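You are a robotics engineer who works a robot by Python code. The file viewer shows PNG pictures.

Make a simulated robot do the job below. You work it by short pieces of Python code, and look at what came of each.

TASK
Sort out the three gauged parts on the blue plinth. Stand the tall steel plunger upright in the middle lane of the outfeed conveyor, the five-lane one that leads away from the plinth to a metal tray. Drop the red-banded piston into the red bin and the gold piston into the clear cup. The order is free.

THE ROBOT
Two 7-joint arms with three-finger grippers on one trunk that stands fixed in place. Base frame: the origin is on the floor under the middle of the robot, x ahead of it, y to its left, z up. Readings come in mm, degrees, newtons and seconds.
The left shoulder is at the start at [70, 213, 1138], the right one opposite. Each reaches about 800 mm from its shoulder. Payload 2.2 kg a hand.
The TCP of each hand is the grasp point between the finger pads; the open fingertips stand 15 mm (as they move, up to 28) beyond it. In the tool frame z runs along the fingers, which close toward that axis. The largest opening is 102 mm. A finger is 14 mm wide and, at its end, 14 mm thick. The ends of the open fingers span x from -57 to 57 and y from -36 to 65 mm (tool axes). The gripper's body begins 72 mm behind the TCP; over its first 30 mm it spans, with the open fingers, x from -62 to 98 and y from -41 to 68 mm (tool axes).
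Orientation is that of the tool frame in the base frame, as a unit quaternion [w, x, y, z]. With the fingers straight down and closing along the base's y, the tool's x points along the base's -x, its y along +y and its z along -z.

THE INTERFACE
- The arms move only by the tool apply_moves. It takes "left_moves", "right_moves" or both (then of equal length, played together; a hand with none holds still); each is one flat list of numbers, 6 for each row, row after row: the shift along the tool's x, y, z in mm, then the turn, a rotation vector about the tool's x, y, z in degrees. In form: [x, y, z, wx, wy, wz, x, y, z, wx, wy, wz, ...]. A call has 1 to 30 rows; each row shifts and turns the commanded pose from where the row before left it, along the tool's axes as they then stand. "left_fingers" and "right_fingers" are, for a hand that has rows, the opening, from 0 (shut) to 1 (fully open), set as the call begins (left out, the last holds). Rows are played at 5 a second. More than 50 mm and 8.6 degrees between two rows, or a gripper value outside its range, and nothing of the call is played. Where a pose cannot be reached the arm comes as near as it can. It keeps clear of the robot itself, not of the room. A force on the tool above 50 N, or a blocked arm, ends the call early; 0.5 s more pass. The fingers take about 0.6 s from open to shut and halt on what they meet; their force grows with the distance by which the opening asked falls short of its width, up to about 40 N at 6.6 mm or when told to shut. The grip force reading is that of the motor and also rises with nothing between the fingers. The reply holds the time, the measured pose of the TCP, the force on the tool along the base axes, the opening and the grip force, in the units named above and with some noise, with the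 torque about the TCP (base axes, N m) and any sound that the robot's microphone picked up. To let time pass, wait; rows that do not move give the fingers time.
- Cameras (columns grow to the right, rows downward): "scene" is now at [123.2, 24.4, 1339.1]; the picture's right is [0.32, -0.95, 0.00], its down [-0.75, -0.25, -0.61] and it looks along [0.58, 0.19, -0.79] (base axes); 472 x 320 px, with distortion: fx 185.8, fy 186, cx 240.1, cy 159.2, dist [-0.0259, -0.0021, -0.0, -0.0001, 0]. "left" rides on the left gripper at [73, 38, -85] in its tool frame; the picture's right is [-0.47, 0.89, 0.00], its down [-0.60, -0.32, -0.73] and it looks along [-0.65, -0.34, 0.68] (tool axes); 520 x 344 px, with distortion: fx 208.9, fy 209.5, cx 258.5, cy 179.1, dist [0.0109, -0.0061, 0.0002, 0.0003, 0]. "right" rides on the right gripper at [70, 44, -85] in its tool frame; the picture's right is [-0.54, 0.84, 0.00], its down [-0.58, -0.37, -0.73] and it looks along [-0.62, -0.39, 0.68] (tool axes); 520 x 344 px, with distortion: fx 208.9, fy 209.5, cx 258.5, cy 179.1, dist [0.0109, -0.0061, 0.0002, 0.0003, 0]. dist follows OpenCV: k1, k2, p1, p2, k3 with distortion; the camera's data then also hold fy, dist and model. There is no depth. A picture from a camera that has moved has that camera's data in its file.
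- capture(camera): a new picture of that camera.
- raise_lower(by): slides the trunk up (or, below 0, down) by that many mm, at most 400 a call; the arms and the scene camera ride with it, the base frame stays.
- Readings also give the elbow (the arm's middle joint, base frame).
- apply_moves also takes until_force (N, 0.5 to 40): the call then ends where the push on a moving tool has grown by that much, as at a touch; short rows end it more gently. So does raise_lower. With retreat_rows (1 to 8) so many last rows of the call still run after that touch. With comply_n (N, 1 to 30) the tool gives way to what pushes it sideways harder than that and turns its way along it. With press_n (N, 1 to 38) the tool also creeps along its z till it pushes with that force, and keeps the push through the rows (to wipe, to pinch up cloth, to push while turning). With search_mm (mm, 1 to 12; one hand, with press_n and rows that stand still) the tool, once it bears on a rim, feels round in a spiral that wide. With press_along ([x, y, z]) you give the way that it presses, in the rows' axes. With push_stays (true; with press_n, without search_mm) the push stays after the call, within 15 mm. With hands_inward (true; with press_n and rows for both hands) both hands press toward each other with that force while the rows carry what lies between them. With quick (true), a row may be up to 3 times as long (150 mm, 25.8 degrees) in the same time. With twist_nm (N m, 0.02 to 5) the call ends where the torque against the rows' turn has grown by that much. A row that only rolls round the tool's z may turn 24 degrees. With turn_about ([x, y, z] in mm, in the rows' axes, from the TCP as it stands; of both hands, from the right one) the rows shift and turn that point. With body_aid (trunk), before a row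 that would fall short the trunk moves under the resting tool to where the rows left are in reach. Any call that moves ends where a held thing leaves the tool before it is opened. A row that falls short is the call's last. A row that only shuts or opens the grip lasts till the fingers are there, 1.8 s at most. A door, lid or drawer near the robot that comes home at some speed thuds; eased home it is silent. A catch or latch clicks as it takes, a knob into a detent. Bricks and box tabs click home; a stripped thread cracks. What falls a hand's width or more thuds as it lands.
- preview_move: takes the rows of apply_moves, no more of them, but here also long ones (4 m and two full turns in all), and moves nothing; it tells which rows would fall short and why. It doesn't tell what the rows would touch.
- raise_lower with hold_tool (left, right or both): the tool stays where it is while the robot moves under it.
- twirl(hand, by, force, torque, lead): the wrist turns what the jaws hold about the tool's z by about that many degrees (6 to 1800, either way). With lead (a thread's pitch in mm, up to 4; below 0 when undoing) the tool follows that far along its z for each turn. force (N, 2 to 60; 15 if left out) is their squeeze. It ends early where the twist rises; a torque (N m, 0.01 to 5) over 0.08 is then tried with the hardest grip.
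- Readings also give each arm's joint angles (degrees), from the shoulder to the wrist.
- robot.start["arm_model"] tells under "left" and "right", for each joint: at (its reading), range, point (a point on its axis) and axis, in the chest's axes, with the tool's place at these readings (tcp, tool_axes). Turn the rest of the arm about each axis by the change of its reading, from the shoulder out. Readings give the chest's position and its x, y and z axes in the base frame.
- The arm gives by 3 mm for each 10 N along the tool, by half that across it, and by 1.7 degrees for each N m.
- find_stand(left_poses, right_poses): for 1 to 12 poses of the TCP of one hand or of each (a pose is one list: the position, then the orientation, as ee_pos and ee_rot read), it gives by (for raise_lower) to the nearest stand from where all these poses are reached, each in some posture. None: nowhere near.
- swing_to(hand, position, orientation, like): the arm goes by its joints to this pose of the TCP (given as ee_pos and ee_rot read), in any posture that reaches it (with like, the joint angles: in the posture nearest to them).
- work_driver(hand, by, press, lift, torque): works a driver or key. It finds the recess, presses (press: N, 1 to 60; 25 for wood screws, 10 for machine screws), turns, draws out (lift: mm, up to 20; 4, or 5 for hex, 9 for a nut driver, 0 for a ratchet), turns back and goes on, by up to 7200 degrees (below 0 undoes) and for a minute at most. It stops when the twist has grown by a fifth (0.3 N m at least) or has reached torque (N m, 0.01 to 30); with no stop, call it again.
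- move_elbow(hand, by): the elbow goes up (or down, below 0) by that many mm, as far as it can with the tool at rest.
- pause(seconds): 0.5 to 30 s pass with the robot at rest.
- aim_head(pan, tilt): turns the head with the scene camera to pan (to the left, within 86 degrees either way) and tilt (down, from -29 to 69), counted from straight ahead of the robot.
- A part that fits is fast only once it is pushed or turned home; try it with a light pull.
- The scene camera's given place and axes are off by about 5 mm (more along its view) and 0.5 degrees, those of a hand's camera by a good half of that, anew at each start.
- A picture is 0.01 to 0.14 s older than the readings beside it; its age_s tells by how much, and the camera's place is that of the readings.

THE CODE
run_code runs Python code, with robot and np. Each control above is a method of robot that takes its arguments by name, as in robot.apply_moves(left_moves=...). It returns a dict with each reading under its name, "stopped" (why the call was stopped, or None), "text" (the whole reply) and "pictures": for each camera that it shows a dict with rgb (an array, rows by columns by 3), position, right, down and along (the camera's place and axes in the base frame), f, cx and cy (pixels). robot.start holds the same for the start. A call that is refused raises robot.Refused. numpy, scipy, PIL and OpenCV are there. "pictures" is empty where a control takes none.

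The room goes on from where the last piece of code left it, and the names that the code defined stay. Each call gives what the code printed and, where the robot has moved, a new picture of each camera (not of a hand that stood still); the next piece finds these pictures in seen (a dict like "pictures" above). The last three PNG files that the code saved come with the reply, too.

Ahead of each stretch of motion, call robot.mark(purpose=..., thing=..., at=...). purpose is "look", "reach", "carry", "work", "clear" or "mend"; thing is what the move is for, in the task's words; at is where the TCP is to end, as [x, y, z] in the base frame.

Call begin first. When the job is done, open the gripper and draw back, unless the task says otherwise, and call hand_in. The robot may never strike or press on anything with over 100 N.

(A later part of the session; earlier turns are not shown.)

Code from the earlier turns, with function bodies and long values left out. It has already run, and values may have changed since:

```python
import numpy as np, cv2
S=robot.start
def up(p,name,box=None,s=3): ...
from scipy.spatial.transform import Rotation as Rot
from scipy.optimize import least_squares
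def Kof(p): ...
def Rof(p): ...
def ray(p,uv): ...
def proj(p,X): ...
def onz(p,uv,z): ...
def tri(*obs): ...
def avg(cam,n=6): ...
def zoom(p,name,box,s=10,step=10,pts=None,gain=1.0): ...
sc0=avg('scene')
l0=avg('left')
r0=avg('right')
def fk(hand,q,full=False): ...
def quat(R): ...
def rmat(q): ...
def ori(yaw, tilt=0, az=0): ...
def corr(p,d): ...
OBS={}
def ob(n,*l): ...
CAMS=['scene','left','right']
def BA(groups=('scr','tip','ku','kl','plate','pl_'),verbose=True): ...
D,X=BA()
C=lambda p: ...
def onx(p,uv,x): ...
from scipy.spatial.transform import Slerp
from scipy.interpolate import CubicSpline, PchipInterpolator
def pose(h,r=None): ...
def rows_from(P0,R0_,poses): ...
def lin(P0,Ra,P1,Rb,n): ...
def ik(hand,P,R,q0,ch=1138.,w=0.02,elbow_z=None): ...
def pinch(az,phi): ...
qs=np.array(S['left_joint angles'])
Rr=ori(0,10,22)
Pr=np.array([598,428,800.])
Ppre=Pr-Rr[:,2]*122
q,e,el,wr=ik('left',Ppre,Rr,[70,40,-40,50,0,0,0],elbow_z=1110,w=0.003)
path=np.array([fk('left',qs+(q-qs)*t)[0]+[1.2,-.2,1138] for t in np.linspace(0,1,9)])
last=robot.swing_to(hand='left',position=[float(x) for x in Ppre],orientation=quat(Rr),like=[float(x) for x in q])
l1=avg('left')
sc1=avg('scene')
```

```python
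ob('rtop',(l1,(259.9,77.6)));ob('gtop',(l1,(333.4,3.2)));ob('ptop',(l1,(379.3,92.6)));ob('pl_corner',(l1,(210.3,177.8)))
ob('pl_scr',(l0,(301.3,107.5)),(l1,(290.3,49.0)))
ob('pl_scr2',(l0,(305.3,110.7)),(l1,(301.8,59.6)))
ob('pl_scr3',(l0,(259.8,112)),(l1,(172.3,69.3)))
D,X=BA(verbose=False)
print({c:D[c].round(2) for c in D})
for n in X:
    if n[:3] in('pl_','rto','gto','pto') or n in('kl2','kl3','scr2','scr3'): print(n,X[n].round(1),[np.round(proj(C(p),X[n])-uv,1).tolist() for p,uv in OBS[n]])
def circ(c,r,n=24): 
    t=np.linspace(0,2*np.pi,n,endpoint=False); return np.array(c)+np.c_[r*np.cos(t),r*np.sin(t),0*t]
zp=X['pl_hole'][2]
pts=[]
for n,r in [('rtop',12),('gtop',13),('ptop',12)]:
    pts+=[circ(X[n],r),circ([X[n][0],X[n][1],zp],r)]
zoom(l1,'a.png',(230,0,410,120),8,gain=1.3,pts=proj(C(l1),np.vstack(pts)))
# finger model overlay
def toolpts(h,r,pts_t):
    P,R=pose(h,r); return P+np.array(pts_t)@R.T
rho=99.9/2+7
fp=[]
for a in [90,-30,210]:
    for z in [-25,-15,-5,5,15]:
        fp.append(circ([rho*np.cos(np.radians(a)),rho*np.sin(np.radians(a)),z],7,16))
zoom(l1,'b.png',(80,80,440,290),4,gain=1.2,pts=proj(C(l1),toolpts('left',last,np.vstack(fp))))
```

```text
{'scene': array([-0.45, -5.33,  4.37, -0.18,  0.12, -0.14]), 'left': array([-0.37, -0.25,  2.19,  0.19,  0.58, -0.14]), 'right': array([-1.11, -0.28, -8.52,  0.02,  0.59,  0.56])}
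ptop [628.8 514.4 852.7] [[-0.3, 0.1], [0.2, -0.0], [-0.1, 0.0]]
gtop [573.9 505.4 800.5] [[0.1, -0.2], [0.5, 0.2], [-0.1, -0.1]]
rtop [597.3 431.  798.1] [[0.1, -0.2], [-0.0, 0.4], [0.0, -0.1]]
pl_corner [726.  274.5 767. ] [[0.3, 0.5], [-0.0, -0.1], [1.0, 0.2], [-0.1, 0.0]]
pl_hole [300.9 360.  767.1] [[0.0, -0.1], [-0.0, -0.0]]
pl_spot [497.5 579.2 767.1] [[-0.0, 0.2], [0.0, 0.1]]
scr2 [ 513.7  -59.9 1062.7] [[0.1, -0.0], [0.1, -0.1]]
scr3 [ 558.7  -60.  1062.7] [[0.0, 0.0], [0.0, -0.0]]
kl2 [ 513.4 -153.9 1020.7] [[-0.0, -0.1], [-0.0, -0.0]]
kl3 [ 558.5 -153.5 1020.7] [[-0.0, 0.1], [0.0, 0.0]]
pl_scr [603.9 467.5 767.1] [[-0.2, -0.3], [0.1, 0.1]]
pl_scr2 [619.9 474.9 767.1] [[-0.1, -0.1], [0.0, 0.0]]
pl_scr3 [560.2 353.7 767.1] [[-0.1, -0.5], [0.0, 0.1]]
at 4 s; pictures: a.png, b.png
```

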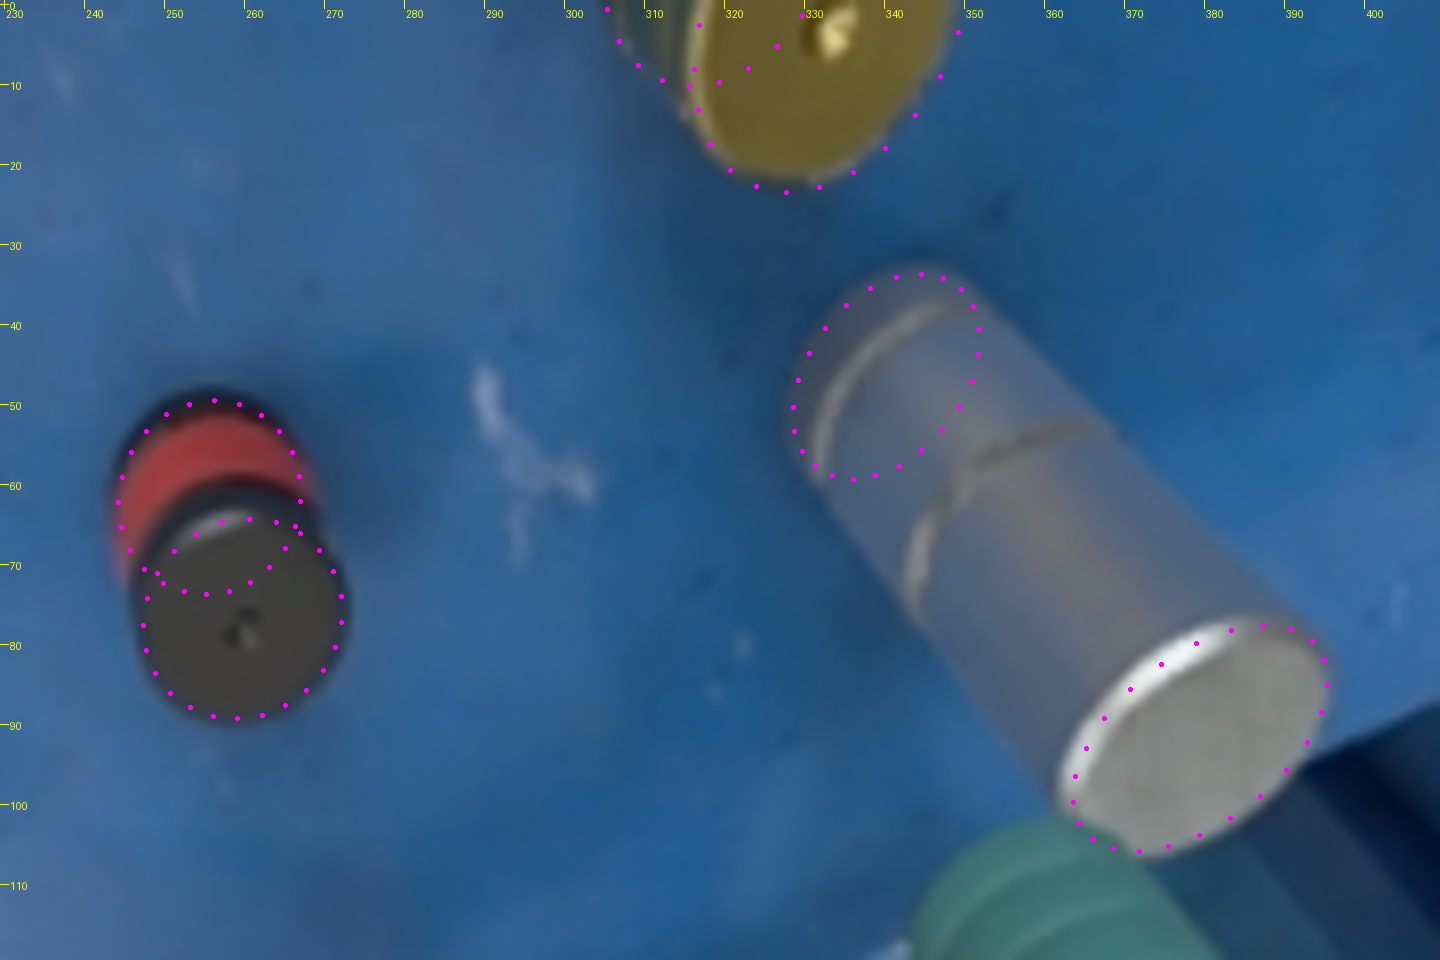

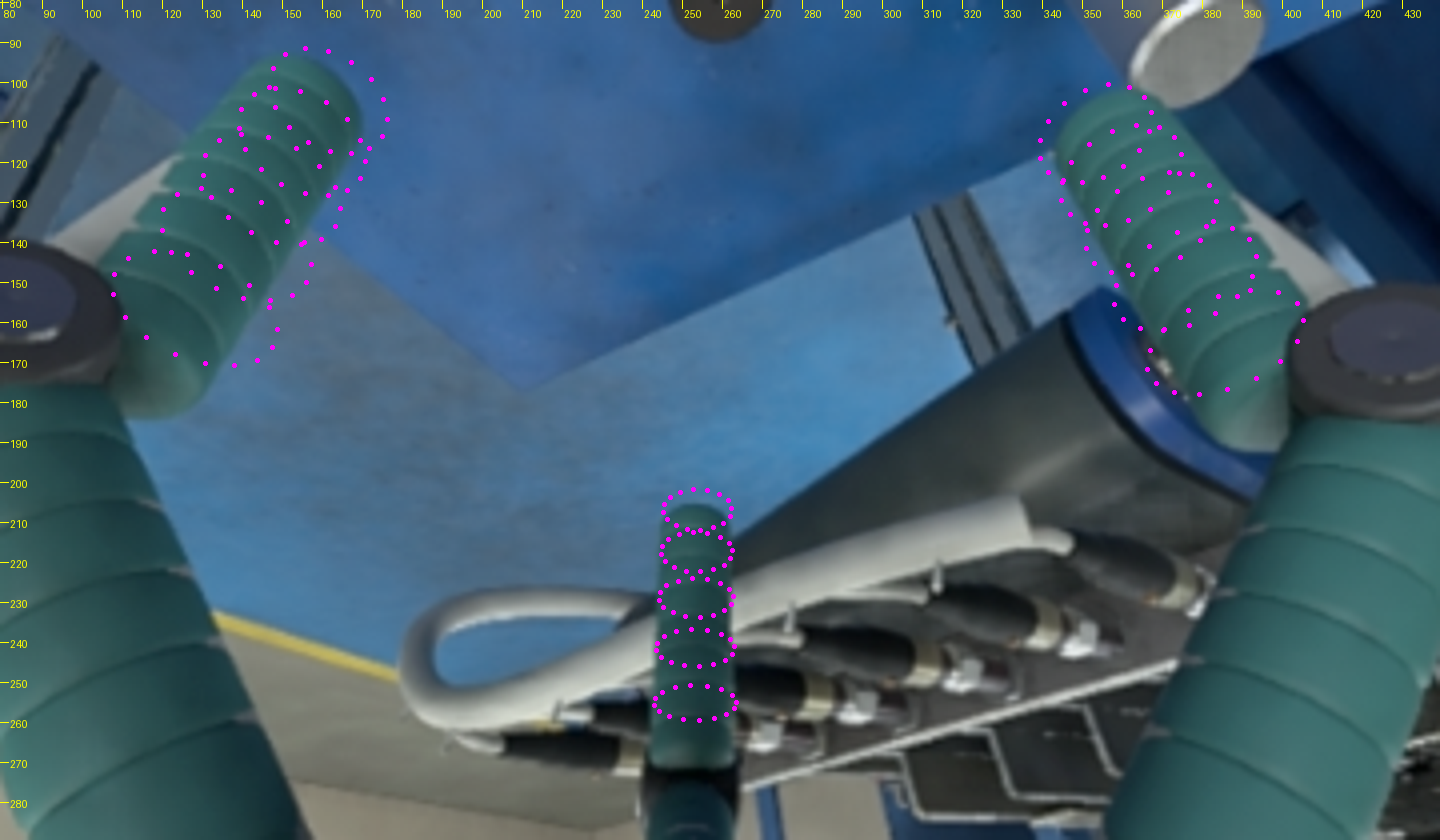

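```python
from scipy.ndimage import map_coordinates
def finger_edges(p,h,r,rho,ztip,zr=(-18,6),win=8,Dc=None):
    q=corr(p,Dc if Dc is not None else D[p['cam']]); P,R=pose(h,r); o=(q['position']-P)@R
    img=p['rgb'].astype(float); teal=(img[...,1]-0.5*(img[...,0]+img[...,2]))/(img.sum(2)/3+10)
    out=[]
    for fi,a in enumerate([90,-30,210]):
        c=np.array([rho*np.cos(np.radians(a)),rho*np.sin(np.radians(a))]); v=o[:2]-c; d=np.linalg.norm(v); v/=d; n=np.array([-v[1],v[0]])
        cand=[]
        for z in np.arange(zr[0],zr[1],2.):
            for s in(-1,1):
                e=c+7*(v*7/d+s*n*np.sqrt(1-49/d/d)); cand.append((np.r_[e,z],np.r_[c,z]))
        cc=np.r_[c,ztip-7]; w=o-cc; dd=np.linalg.norm(w); w/=dd; u=np.array([0,0,1.])-w*w[2]; u/=np.linalg.norm(u); t=np.cross(w,u)
        for ang in np.radians([-50,-25,0,25,50]): cand.append((cc+7*(u*np.cos(ang)+t*np.sin(ang)),cc))
        for e,cz in cand:
            uv=proj(q,P+R@e); nn=uv-proj(q,P+R@cz)
            if not np.allclose(cz,cc):
                ax=proj(q,P+R@(e+[0,0,1]))-uv; ax/=np.linalg.norm(ax); nn-=ax*(ax@nn)
            nn/=np.linalg.norm(nn); ts=np.arange(-win,win,.25); xy=uv+ts[:,None]*nn
            pr=map_coordinates(teal,[xy[:,1],xy[:,0]],order=1)
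            col=np.array([map_coordinates(img[...,k],[xy[:,1],xy[:,0]],order=1) for k in range(3)]).T
            g=-np.gradient(pr); i=int(np.argmax(g))
            if i<8 or i>len(ts)-9: continue
            cin,cout=col[i-7],col[i+7]
            if pr[i-7]-pr[i+7]<0.1 or cout[2]-cout[0]<35: continue
            f=(col[i-7:i+8]-cin)@(cout-cin)/((cout-cin)@(cout-cin)); tt=ts[i+7]-np.trapezoid(np.clip(f,0,1),dx=.25)
            out.append((fi,uv+tt*nn))
    return out
FE={'left':[],'right':[]}
for p,h,r in [(l0,'left',S),(l1,'left',last),(r0,'right',S)]:
    E=finger_edges(p,h,r,58,15); P,R=pose(h,r)
    FE[h].append((p,P,R,E)); print(h,len(E),[sum(e[0]==k for e in E) for k in range(3)])
zoom(l0,'a.png',(80,80,440,290),4,gain=1.2,pts=[e[1] for e in FE['left'][0][3]])
zoom(r0,'b.png',(80,80,440,290),4,gain=1.2,pts=[e[1] for e in FE['right'][0][3]])
for p,r,h in [(l0,S,'left'),(l1,last,'left'),(r0,S,'right')]:
    P,R=pose(h,r); print(((p['position']-P)@R).round(2),(R.T@Rof(p)).round(4).tolist())
```

```text
left 61 [11, 21, 29]
left 57 [23, 24, 10]
right 49 [18, 2, 29]
[ 72.9   37.07 -85.43] [[-0.467, -0.6019, -0.6478], [0.8843, -0.3196, -0.3405], [-0.0021, -0.7318, 0.6815]]
[ 74.32  39.1  -86.6 ] [[-0.4652, -0.6041, -0.6471], [0.8852, -0.318, -0.3395], [-0.0007, -0.7307, 0.6827]]
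[ 70.8   44.07 -84.91] [[-0.535, -0.5764, -0.6177], [0.8448, -0.3642, -0.3919], [0.0009, -0.7315, 0.6818]]
at 4 s; pictures: a.png, b.png
```

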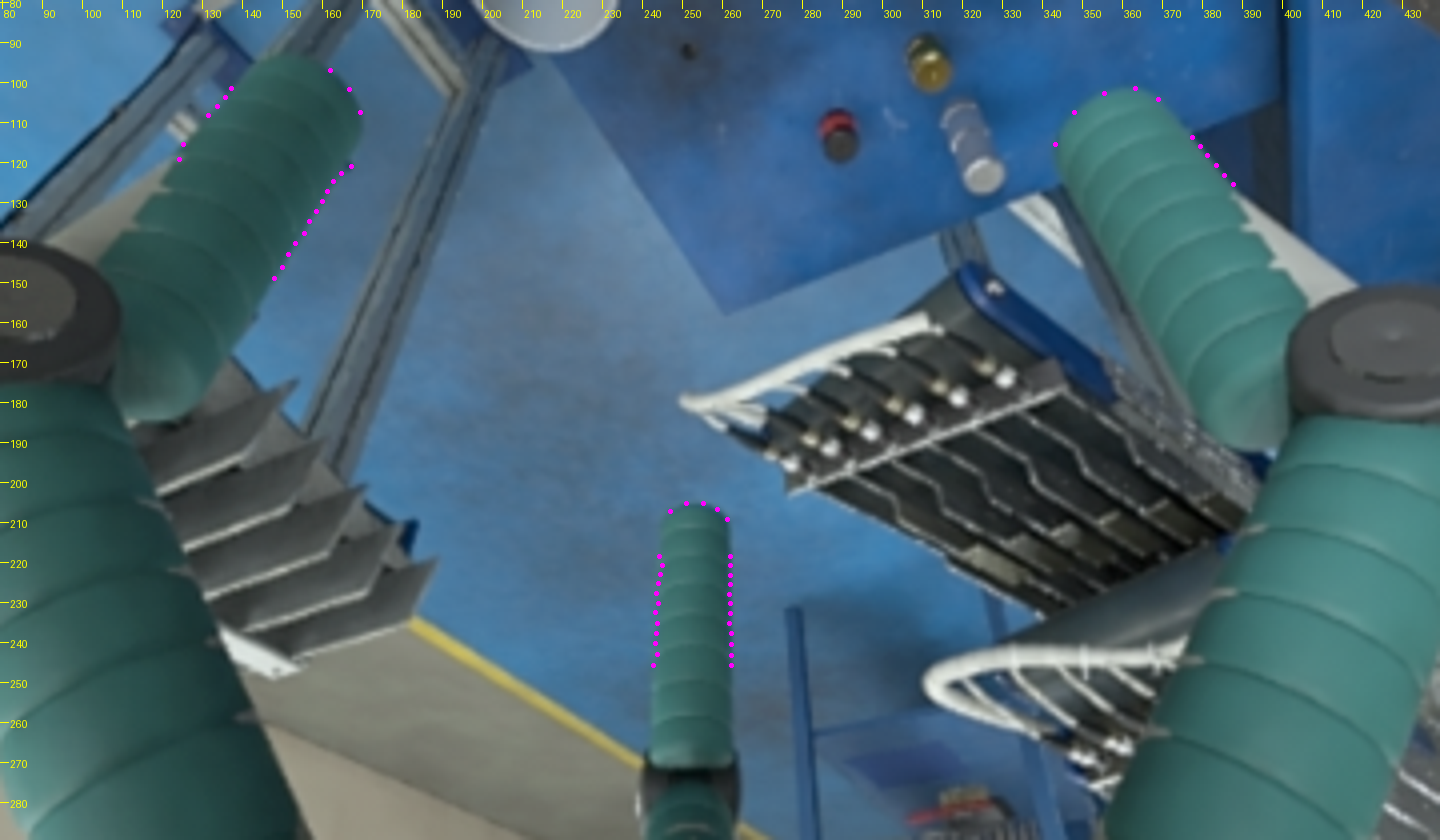

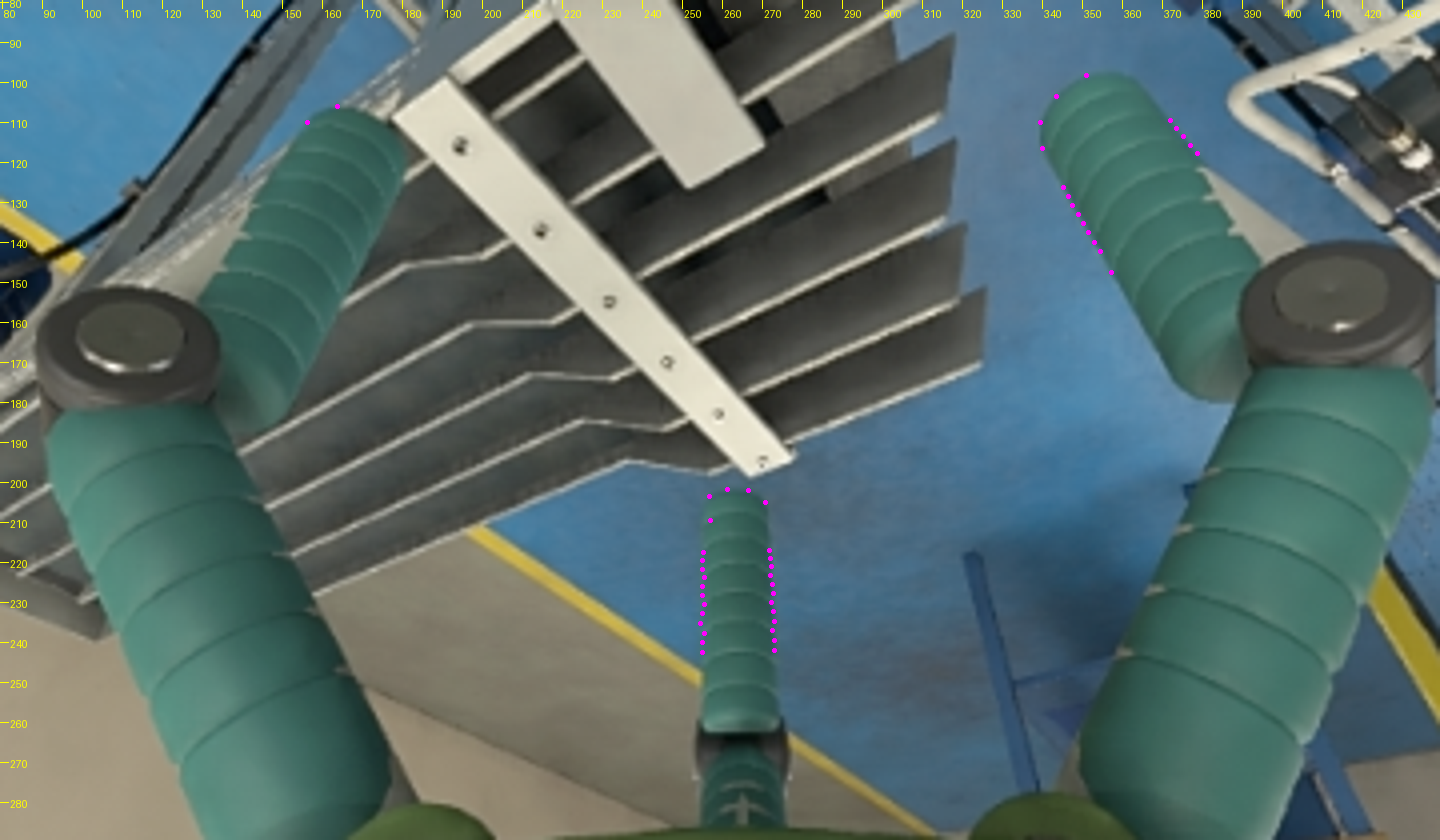

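```python
NOM={'left':(np.array([73.3,38,-85.3]),np.array([[-0.466,-0.603,-0.6475],[0.8848,-0.3185,-0.340],[0,-0.7312,0.682]])),
     'right':(np.array([70.3,44,-85.]),np.array([[-0.535,-0.5764,-0.6177],[0.8448,-0.3642,-0.3919],[0,-0.7315,0.6818]]))}
def toolcam(h,p):
    q=dict(p); q['position']=NOM[h][0]; q['right'],q['down'],q['along']=NOM[h][1].T; return q
EN={}
for h in FE:
    L=[]
    for p,P,R,E in FE[h]:
        n=cv2.undistortPoints(np.array([[e[1]] for e in E]),Kof(p),np.array(p['dist']))[:,0]
        L+=[(e[0],np.r_[k,1]) for e,k in zip(E,n)]
    EN[h]=(np.array([l[0] for l in L]),np.array([l[1] for l in L]))
def fres(h,d,rho,zt,rad):
    q=corr(toolcam(h,l0),d); o=q['position']; fi,N=EN[h]; dirs=N@Rof(q).T; dirs/=np.linalg.norm(dirs,axis=1)[:,None]
    a=np.radians(np.array([90,-30,210]))[fi]; c=np.c_[rho*np.cos(a),rho*np.sin(a)]
    d2=dirs[:,:2]; t=((c-o[:2])*d2).sum(1)/(d2*d2).sum(1); pt=o+t[:,None]*dirs
    dist=np.linalg.norm(pt[:,:2]-c,axis=1)
    cc=np.c_[c,np.full(len(c),zt-7)]; ds=np.linalg.norm(np.cross(cc-o,dirs),axis=1)
    return np.where(pt[:,2]>zt-7,ds,dist)-rad
for h in ['left','right']:
    f=lambda v:np.r_[fres(h,v[:6],v[6],v[7],v[8])/0.3,v[:6]/[2.5,2.5,3.5,.3,.3,.3],(v[6]-58)/.5,(v[7]-15)/1,(v[8]-7)/.3]
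    s=least_squares(f,[0]*6+[58,15,7],loss='soft_l1'); cov=np.linalg.inv(s.jac.T@s.jac)
    print(h,s.x.round(2),np.sqrt(np.diag(cov)).round(2),np.std(fres(h,s.x[:6],*s.x[6:])).round(2))
```

```text
left [ 1.83  1.93  0.78  0.62  0.11 -0.18 57.92 15.14  6.8 ] [0.39 0.82 1.2  0.17 0.17 0.1  0.48 0.98 0.07] 0.21
right [-0.9   2.68 -8.24  0.15 -0.1   0.31 57.78 15.43  6.76] [0.7  1.1  1.54 0.27 0.26 0.19 0.56 1.11 0.09] 0.29
at 4 s; pictures: none, as the robot has not moved
```

```python
def BA(groups=('scr','tip','ku','kl','plate','pl_','belt'),show=()):
    names=[n for n in OBS if len(OBS[n])>1]
    X0=np.array([tri(*OBS[n])[0] for n in names])
    pics=[]
    for n in names:
        for p,uv in OBS[n]:
            if not any(p is q for q in pics): pics.append(p)
    idx=[[(i,uv) for i,n in enumerate(names) for q,uv in OBS[n] if q is p] for p in pics]
    I=[np.array([a for a,b in l]) for l in idx]
    U=[cv2.undistortPoints(np.array([[b] for a,b in l],float),Kof(p),np.array(p['dist']))[:,0] for l,p in zip(idx,pics)]
    sig={'scene':[4,4,6,.5,.5,.5],'left':[2.5,2.5,3.5,.35,.35,.35],'right':[2.5,2.5,4.5,.35,.35,.35]}
    G=[[i for i,n in enumerate(names) if n.startswith(g)] for g in groups]; m=len(pics)
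    def res(v):
        Dd={c:v[6*i:6*i+6] for i,c in enumerate(CAMS)}; E=v[21:21+6*m].reshape(-1,6); Xx=v[21+6*m:].reshape(-1,3); r=[]
        for p,ii,u,e in zip(pics,I,U,E):
            q=corr(p,Dd[p['cam']]+e); c=(Xx[ii]-q['position'])@Rof(q); r.append(((c[:,:2]/c[:,2:]-u)*p['f']/0.4).ravel()); r.append(e/[.5,.5,.5,.05,.05,.05])
        for c in CAMS: r.append(Dd[c]/sig[c])
        for h in EN: r.append(fres(h,Dd[h],*v[18:21])/0.5)
        r.append((v[18:21]-[58,15,6.8])/[.5,1,.3])
        for g in G:
            if len(g)>1: r.append((Xx[g,2]-Xx[g,2].mean())/0.5)
        return np.concatenate(r)
    s=least_squares(res,np.r_[np.zeros(18),58,15,6.8,np.zeros(6*m),X0.ravel()],loss='soft_l1',x_scale='jac')
    Dd={c:s.x[6*i:6*i+6] for i,c in enumerate(CAMS)}; Xx=dict(zip(names,s.x[21+6*m:].reshape(-1,3)))
    sd=dict(zip(names,np.sqrt(np.diag(np.linalg.inv(s.jac.T@s.jac)))[21+6*m:].reshape(-1,3)))
    for p,e in zip(pics,s.x[21:21+6*m].reshape(-1,6)): p['e']=e
    for c in CAMS: print(c,Dd[c].round(2))
    for n in names:
        if n.startswith(tuple(show)): print(n,Xx[n].round(1),sd[n].round(1),[np.round(proj(corr(p,Dd[p['cam']]+p['e']),Xx[n])-uv,1).tolist() for p,uv in OBS[n]])
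    return Dd,Xx
C=lambda p:corr(p,D[p['cam']]+p.get('e',0))
D,X=BA(show=('pl_','rtop','gtop','ptop','kl','scr2','scr3'))
```

```text
scene [ 1.5  -5.49  1.83 -0.22  0.02 -0.03]
left [ 1.17  1.    1.05  0.29  0.38 -0.12]
right [-2.66  2.95 -8.82  0.25  0.59  0.64]
ptop [628.9 514.8 853.9] [2.9 1.5 3.2] [[-0.5, 0.0], [0.2, 0.1], [-0.1, 0.0]]
gtop [574.3 506.2 800.7] [1.9 1.4 3.9] [[0.0, -0.2], [0.7, 0.2], [-0.1, -0.1]]
rtop [597.6 431.3 798.3] [2.  0.9 3.4] [[0.1, -0.1], [0.0, 0.4], [-0.0, -0.1]]
pl_corner [726.  274.1 767.4] [2.1 1.6 2.3] [[0.2, 0.5], [-0.1, -0.0], [1.0, 0.2], [-0.1, -0.0]]
pl_hole [300.3 360.6 767.4] [1.3 1.3 2.3] [[-0.0, -0.1], [-0.1, -0.0]]
pl_spot [497.7 579.9 767.5] [1.6 1.5 2.4] [[0.0, 0.2], [0.1, 0.0]]
scr2 [ 514.2  -62.2 1062.8] [1.7 1.9 2.3] [[0.2, -0.0], [0.1, -0.1]]
scr3 [ 559.3  -62.3 1062.8] [2.  2.  2.3] [[0.0, -0.0], [0.0, -0.0]]
kl1 [ 468.8 -156.5 1020.5] [1.8 2.6 2.8] [[-0.1, 0.2], [0.0, 0.1]]
kl2 [ 513.7 -156.4 1020.4] [2.1 2.7 2.8] [[-0.0, -0.0], [-0.0, -0.0]]
kl3 [ 558.9 -156.  1020.5] [2.4 2.8 2.8] [[-0.0, 0.1], [0.0, 0.1]]
kl4 [ 604.4 -155.7 1020.4] [2.8 2.8 2.8] [[-0.1, -0.1], [-0.1, 0.0]]
kl5 [ 648.8 -156.4 1020.4] [3.2 2.9 2.8] [[-0.0, -0.1], [-0.1, -0.0]]
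pl_scr [604.  468.  767.5] [1.5 1.  2.4] [[-0.2, -0.3], [0.1, 0.1]]
pl_scr2 [620.1 475.3 767.5] [1.6 1.  2.4] [[-0.0, -0.1], [0.0, 0.0]]
pl_scr3 [559.9 353.7 767.5] [1.3 1.2 2.4] [[-0.2, -0.5], [0.1, 0.1]]
at 4 s; pictures: none, as the robot has not moved
```

```python
from scipy.spatial.transform import RotationSpline
def plan(P0,Ra,wps,vmax=42,wmax=7.5,nmin=3,ease=True):
    Ps=np.array([P0]+[w[0] for w in wps],float); Rs=Rot.from_matrix([Ra]+[w[1] for w in wps])
    seg=[max(np.linalg.norm(Ps[i+1]-Ps[i])/vmax,np.degrees((Rs[i].inv()*Rs[i+1]).magnitude())/wmax,1e-3) for i in range(len(wps))]
    u=np.r_[0,np.cumsum(seg)]
    if len(wps)==1: fp=lambda s:Ps[0]+(Ps[1]-Ps[0])*s/u[-1]; fr=Slerp(u,Rs)
    else:
        fp=PchipInterpolator(u,Ps); rv=PchipInterpolator(u,(Rs*Rs[0].inv()).as_rotvec()); fr=lambda s:Rot.from_rotvec(rv(s))*Rs[0]
    ss=np.linspace(0,u[-1],400); pp=np.array([fp(s) for s in ss]); rr=Rot.concatenate([fr(s) for s in ss])
    ds=np.maximum(np.linalg.norm(np.diff(pp,axis=0),axis=1)/vmax,np.degrees((rr[:-1].inv()*rr[1:]).magnitude())/wmax); L=np.r_[0,np.cumsum(ds+1e-9)]
    for n in range(nmin,60):
        k=np.arange(n)+.5; w=np.minimum(1,np.minimum(k/2.0,(n-k)/2.5)) if ease else np.ones(n)
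        if w.sum()>=L[-1]: break
    st=np.interp(np.cumsum(w)/w.sum()*L[-1],L,ss); st[-1]=u[-1]
    return [(np.array(fp(s)),fr(s).as_matrix()) for s in st]
CMD={'left':(Ppre.copy(),Rr.copy()),'right':pose('right',S)}
def prev(h,wps,**kw):
    ps=plan(*CMD[h],wps,**kw); t=robot.preview_move(**{h+'_moves':rows_from(*CMD[h],ps)})['text']; print(len(ps),'rows:',t); return ps
def brief(h):
    print('t',last['time_s'],'stopped',last['stopped'],'pos',last[h+'_ee_pos'],'cmd',CMD[h][0].round(1),'rot err',np.degrees(Rot.from_matrix(CMD[h][1].T@pose(h)[1]).as_rotvec()).round(2),
      '\n F',last[h+'_wrist_force'],'T',last[h+'_torque'],'gap',last[h+'_finger_gap'],'grip',last[h+'_gripper_force'],'\n q',last[h+'_joint angles'],'elbow',last[h+'_elbow'],'chest',last['chest position'])
    for ln in last['text'].split('\n'):
        if not ln.startswith(('left_','right_','time_s','trunk','chest','head')): print(' >',ln)
def go(h,wps,fingers=None,extra=None,still=0,**kw):
    global last
    ps=plan(*CMD[h],wps,**kw); a={h+'_moves':rows_from(*CMD[h],ps)+[0.]*6*still}
    if fingers is not None: a[h+'_fingers']=fingers
    if extra: a.update(extra)
    last=robot.apply_moves(**a)
    CMD[h]=(ps[-1][0],ps[-1][1]) if not last['stopped'] else pose(h)
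    brief(h); return last
def grip(h,f,n=1):
    global last
    last=robot.apply_moves(**{h+'_moves':[0.]*6*n,h+'_fingers':f}); brief(h); return last
def mark(purpose,thing,at): robot.mark(purpose=purpose,thing=thing,at=[round(float(x),1) for x in at])
Rg=ori(0,7,22); Pg=np.array([597.6,431.3,783.])-21*Rg[:,2]
wps=[(Pg-Rg[:,2]*45,Rg),(Pg,Rg)]
ps=prev('left',wps,vmax=28); print(np.array([p for p,_ in ps]).round(0))
print(ik('left',Pg,Rg,last['left_joint angles'],ch=1136))
```

```text
7 rows: every row is in reach
[[580. 421. 914.]
 [583. 424. 896.]
 [587. 426. 872.]
 [590. 428. 848.]
 [593. 430. 823.]
 [595. 430. 809.]
 [595. 430. 804.]]
(array([ 68.53062003,  43.65914978, -70.58501251,  47.25075095,  72.92306226, -76.28648009,   2.41350566]), np.float64(0.010315408994856237), array([ 295.09273773,  401.68240836, 1058.21323422]), array([ 571.09657157,  420.588735  , 1015.75467687]))
at 4 s; pictures: scene
```

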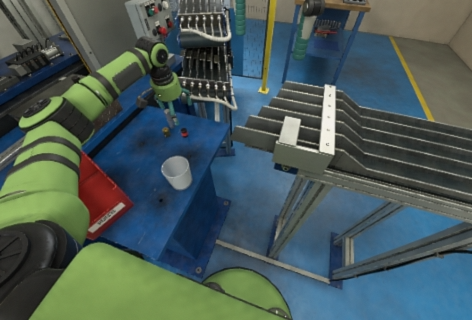

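```python
mark('reach','red-banded piston',Pg)
go('left',wps,fingers=0.52,vmax=28)
l2=avg('left',4);l2['cam']='left';st2=last
zp=767.4
pts=[circ(X['rtop'],13),circ([*X['rtop'][:2],zp],13)]
zoom(l2,'a.png',(100,40,460,300),4,gain=1.2,pts=proj(C(l2),np.vstack(pts)))
sc2=avg('scene',4);sc2['cam']='scene'
zoom(sc2,'b.png',(130,70,230,160),10,gain=1.2)
```

```text
t 5.5 stopped None pos [594.6, 430.6, 804.9] cmd [595.2 430.3 803.8] rot err [ 0.11 -0.05  0.11] 
 F [-0.8, -0.9, -0.6] T [0.0, -0.01, 0.01] gap 51.1 grip 0.0 
 q [68.5, 43.5, -70.7, 46.9, 73.0, -76.0, 2.2] elbow [293.3, 402.0, 1059.7] chest [2.1, 0.4, 1138.3]
 > left joints allow a turn about the tool's z of: [170.0, -170.0]
at 5 s; pictures: scene, left, a.png, b.png
```

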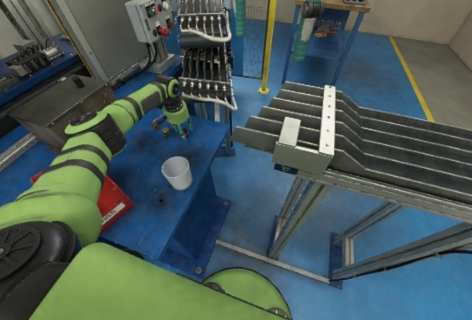

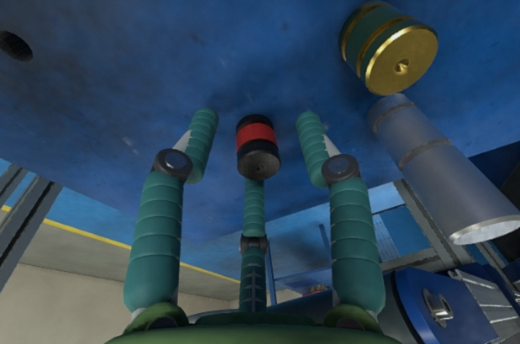

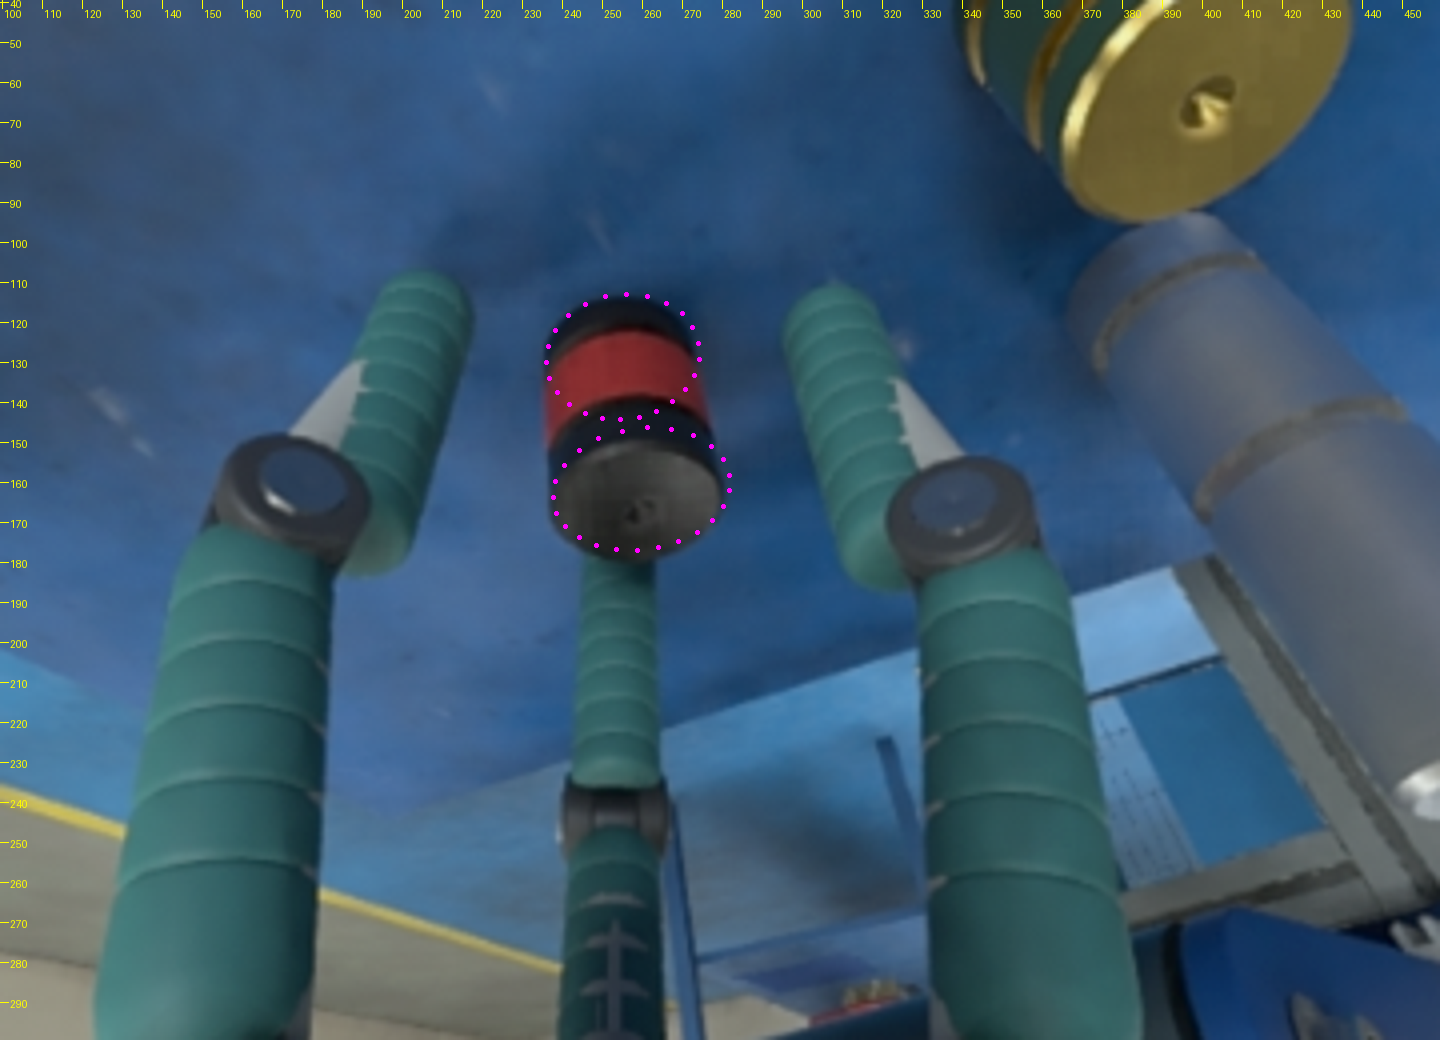

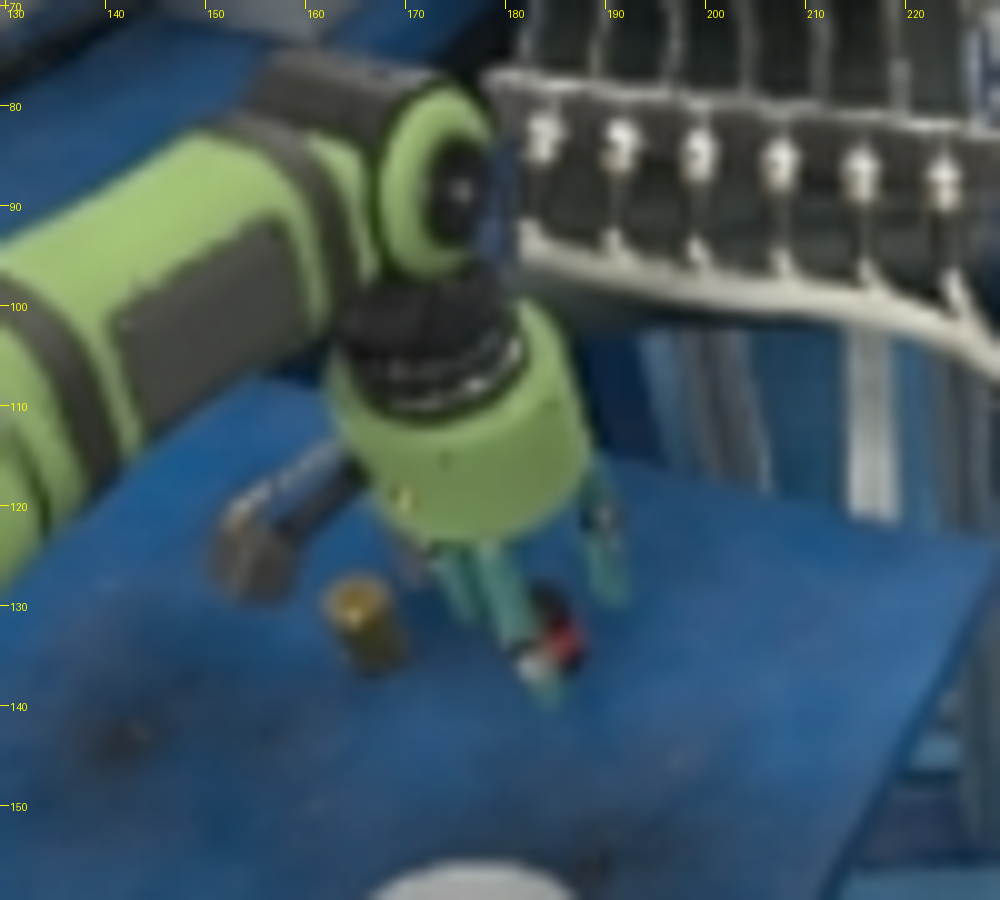

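```python
grip('left',0.0)
l3=avg('left',3);l3['cam']='left';st3=last
zoom(l2,'a.png',(320,0,520,260),5,gain=1.3,pts=proj(C(l2),np.vstack([circ(X['gtop'],12.5),circ([*X['gtop'][:2],zp],12.5),circ(X['ptop'],12.5),circ([*X['ptop'][:2],zp],12.5)])))
zoom(l3,'b.png',(160,60,360,300),4,gain=1.2)
```

```text
t 6.2 stopped None pos [594.9, 430.3, 805.4] cmd [595.2 430.3 803.8] rot err [ 0.11 -0.05  0.11] 
 F [0.9, -0.9, 1.9] T [-0.01, 0.0, 0.02] gap 22.9 grip 40.0 
 q [68.6, 43.4, -70.7, 46.9, 73.0, -76.0, 2.2] elbow [293.3, 402.0, 1059.7] chest [2.1, 0.2, 1138.3]
 > left joints allow a turn about the tool's z of: [170.0, -170.0]
at 6 s; pictures: scene, left, a.png, b.png
```

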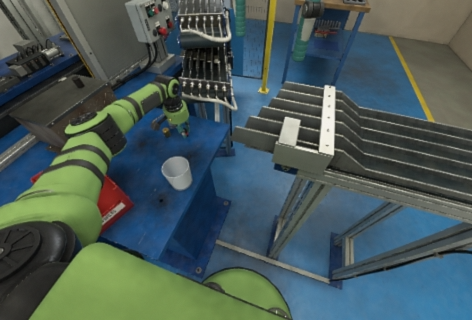

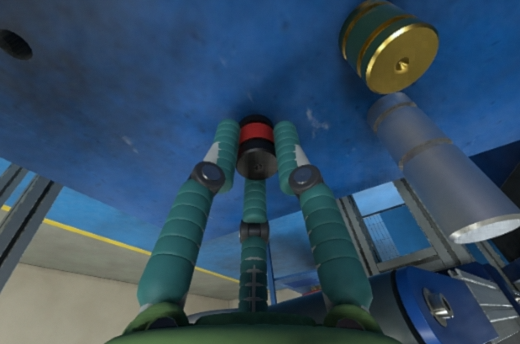

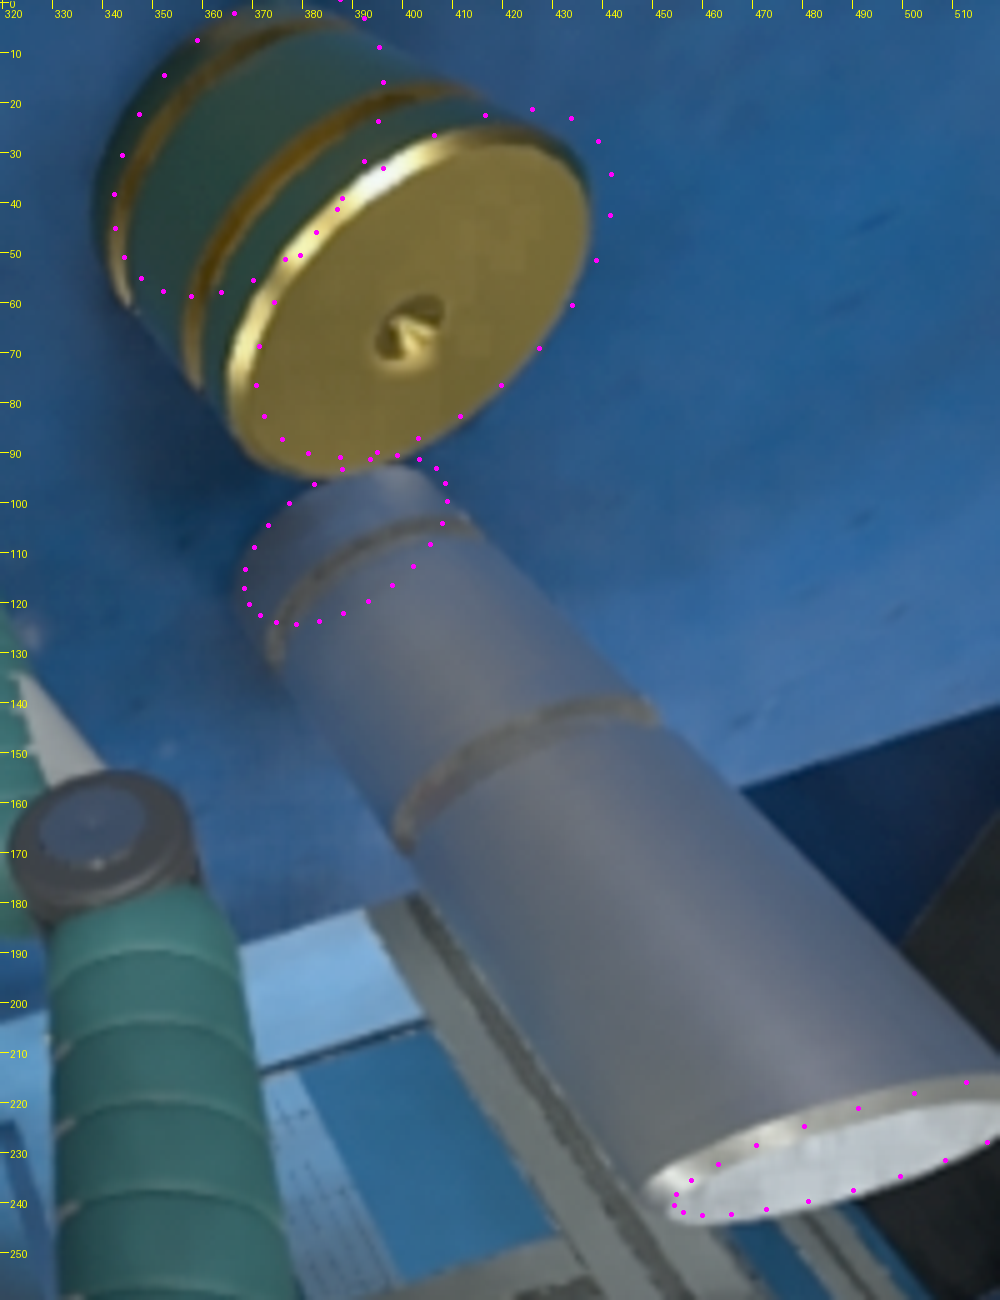

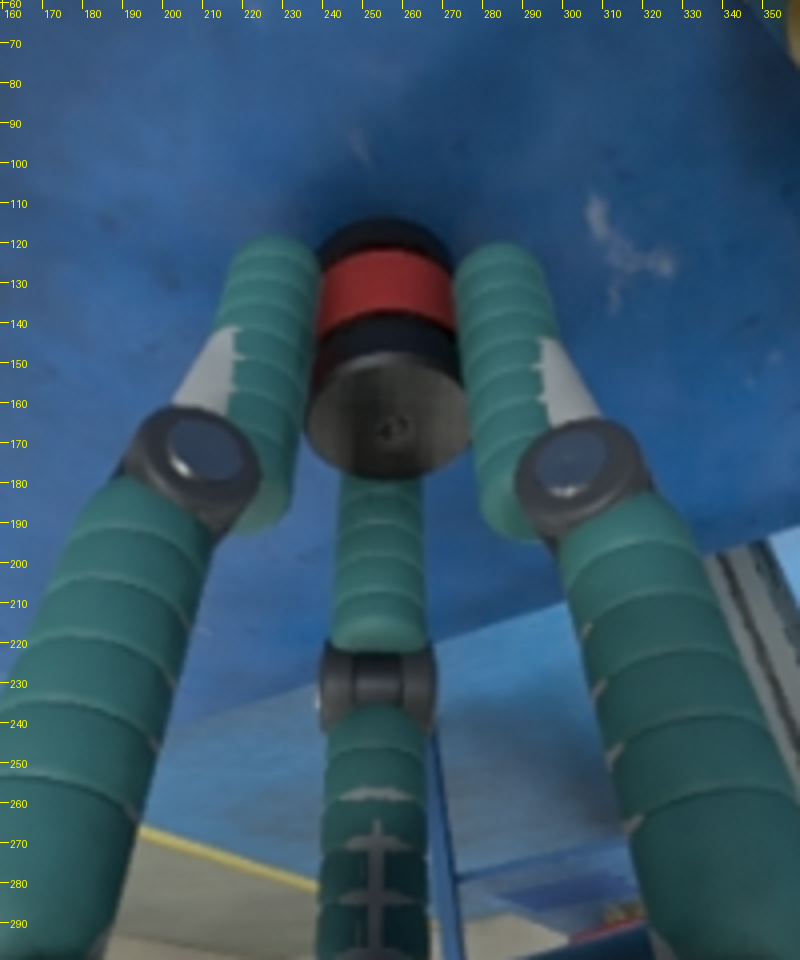

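```python
ob('rtop',(l2,(259.4,166.0)));ob('gtop',(l2,(401.5,66.3)));ob('ptop',(l2,(488.5,232.0)))
ob('pl_scr3',(l2,(125,141.5)))
ob('pl_scr',(l3,(308.8,113.5)));ob('pl_scr2',(l3,(325,126)))
D,X=BA(show=('pl_','rtop','gtop','ptop','kl2','kl3'))
zp=X['pl_hole'][2]
for n,uv in [('floor bl',(61.5,196.3)),('floor br',(97.5,170.5)),('front l',(94,240)),('front r',(133.7,204.5)),('pl far l',(148,105.5)),('pl near l',(43,209)),('pl near r',(157,260))]: print(n,onz(C(sc0),uv,zp+2).round(0))
for z in [880,890,900]: print(z,[onz(C(sc0),uv,z).round(0) for uv in [(29.5,178.5),(78.7,148),(62,227.5),(116,186)]])
cup=tri((C(sc0),(175,166.5)),(C(l0),(214.8,71.5)));print(cup)
Rb=ori(10,0,0); Pb=np.array([236,555,838.])
wps=[(Pg+[-12,-3,70],Rg),([500,450,935],Rg),([330,520,960],ori(8,2,22)),(Pb+[0,0,85],Rb),(Pb,Rb)]
ps=prev('left',wps); print(np.array([p for p,_ in ps]).round(0))
zoom(l0,'a.png',(185,35,250,100),12,pts=proj(C(l0),np.vstack([circ(cup[0],40),circ([*cup[0][:2],zp],33)])))
zoom(sc0,'b.png',(150,145,205,200),12,pts=proj(C(sc0),np.vstack([circ(cup[0],40),circ([*cup[0][:2],zp],33)])))
```

```text
scene [ 1.42 -6.04  2.07 -0.21  0.07 -0.06]
left [ 1.28  0.74  1.1   0.18  0.33 -0.14]
right [-2.6   2.72 -8.77  0.15  0.57  0.64]
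ptop [629.1 514.1 854.1] [1.2 0.7 1.4] [[-0.5, 0.1], [0.2, -0.0], [0.2, -0.2], [-0.2, 0.1]]
gtop [574.1 504.2 802.7] [1.6 1.  2.3] [[0.1, -0.3], [0.3, 0.5], [-0.9, 0.5], [0.2, -0.3]]
rtop [597.5 430.7 799.9] [1.2 0.6 1.7] [[-0.0, -0.3], [0.1, 0.4], [0.1, -0.1], [-0.1, -0.1]]
pl_corner [726.6 273.1 767.7] [1.7 1.2 1.7] [[0.3, 0.5], [-0.1, -0.0], [0.8, 0.2], [-0.1, -0.0]]
pl_hole [301.  359.9 767.7] [1.1 1.1 1.7] [[-0.0, -0.1], [-0.0, -0.0]]
pl_spot [498.2 579.  767.8] [1.5 1.2 1.7] [[0.1, 0.2], [0.1, 0.0]]
kl2 [ 513.6 -156.2 1021.6] [2.  2.4 2.6] [[-0.0, -0.0], [-0.0, -0.0]]
kl3 [ 558.8 -155.8 1021.6] [2.3 2.5 2.6] [[-0.0, 0.1], [0.0, 0.1]]
pl_scr [604.6 467.  767.8] [1.2 0.6 1.7] [[-0.2, -0.3], [0.1, 0.1], [-0.0, -0.0]]
pl_scr2 [620.6 474.2 767.7] [1.3 0.6 1.7] [[-0.1, -0.1], [-0.1, 0.1], [0.1, -0.0]]
pl_scr3 [560.3 353.  767.7] [1.  0.9 1.6] [[-0.1, -0.6], [-0.0, -0.1], [0.1, 0.2]]
floor bl [200. 696. 770.]
floor br [327. 656. 770.]
front l [125. 478. 770.]
front r [259. 437. 770.]
pl far l [726. 713. 770.]
pl near l [144. 717. 770.]
pl near r [142. 270. 770.]
880 [array([197., 715., 880.]), array([341., 666., 880.]), array([122., 491., 880.]), array([264., 442., 880.])]
890 [array([196., 700., 890.]), array([336., 652., 890.]), array([122., 481., 890.]), array([261., 433., 890.])]
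900 [array([194., 685., 900.]), array([332., 638., 900.]), array([122., 471., 900.]), array([258., 424., 900.])]
(array([388.6, 330.6, 857.4]), [[-0.3, 0.4], [0.2, 0.8]])
16 rows: every row is in reach
[[595. 429. 814.]
 [591. 428. 844.]
 [579. 428. 883.]
 [550. 435. 911.]
 [516. 445. 930.]
 [478. 457. 941.]
 [441. 472. 949.]
 [404. 488. 955.]
 [367. 505. 959.]
 [329. 520. 960.]
 [292. 535. 955.]
 [255. 548. 942.]
 [236. 555. 911.]
 [236. 555. 871.]
 [236. 555. 846.]
 [236. 555. 838.]]
at 6 s; pictures: scene, a.png, b.png
```

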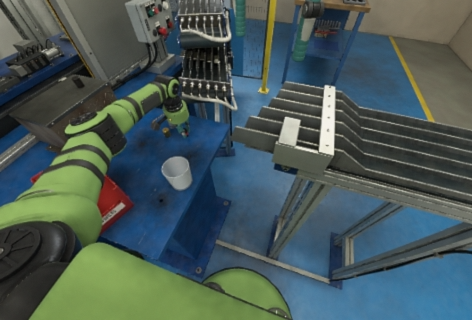

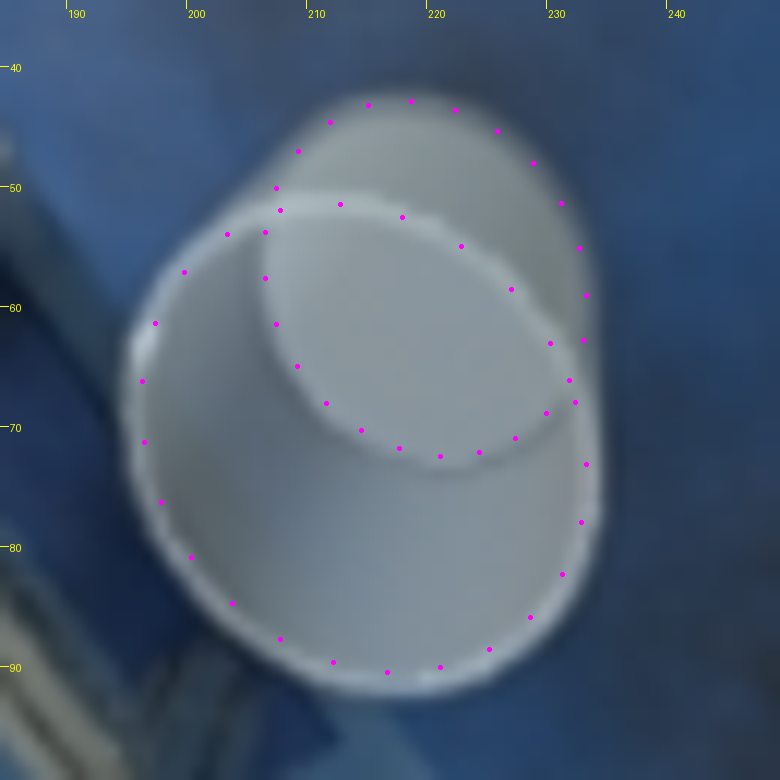

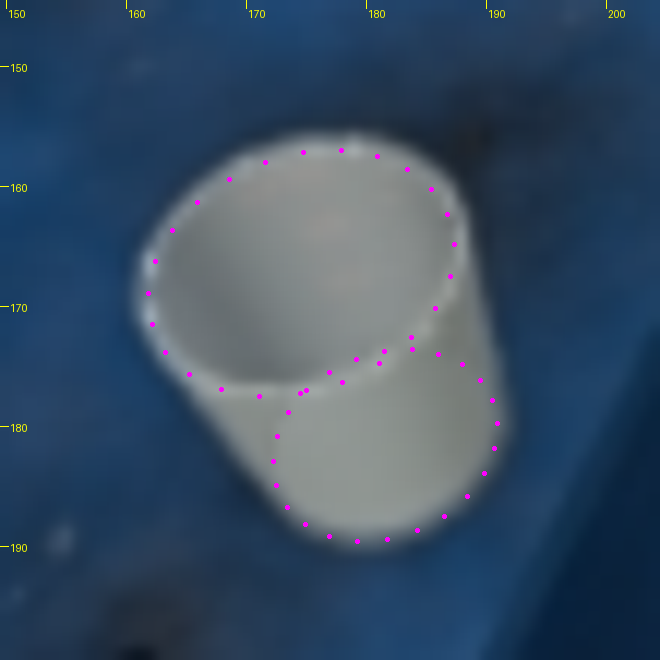

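```python
Pb=np.array([230,558,838.])
wps=[(Pg+[-12,-3,70],Rg),([500,450,937],Rg),([320,522,964],ori(8,2,22)),(Pb+[0,0,88],Rb),(Pb,Rb)]
mark('carry','red-banded piston into the red bin',Pb)
go('left',wps)
```

```text
t 7.9 stopped stopped in row 7 (left hand): the held thing left the tool; the commanded pose is now the measured one pos [535.3, 440.0, 922.9] cmd [535.3 440.  922.9] rot err [0. 0. 0.] 
 F [0.9, -0.5, 0.2] T [-0.02, 0.05, -0.03] gap 0.0 grip 39.8 
 q [74.1, 62.2, -66.7, 77.9, 76.3, -91.1, 13.4] elbow [231.0, 467.8, 1103.7] chest [4.1, -0.5, 1138.7]
 > left joints allow a turn about the tool's z of: [180.0, -160.0]
 > stopped in row 7 (left hand): the held thing left the tool; the commanded pose is now the measured one
at 8 s; pictures: scene, right, left
```

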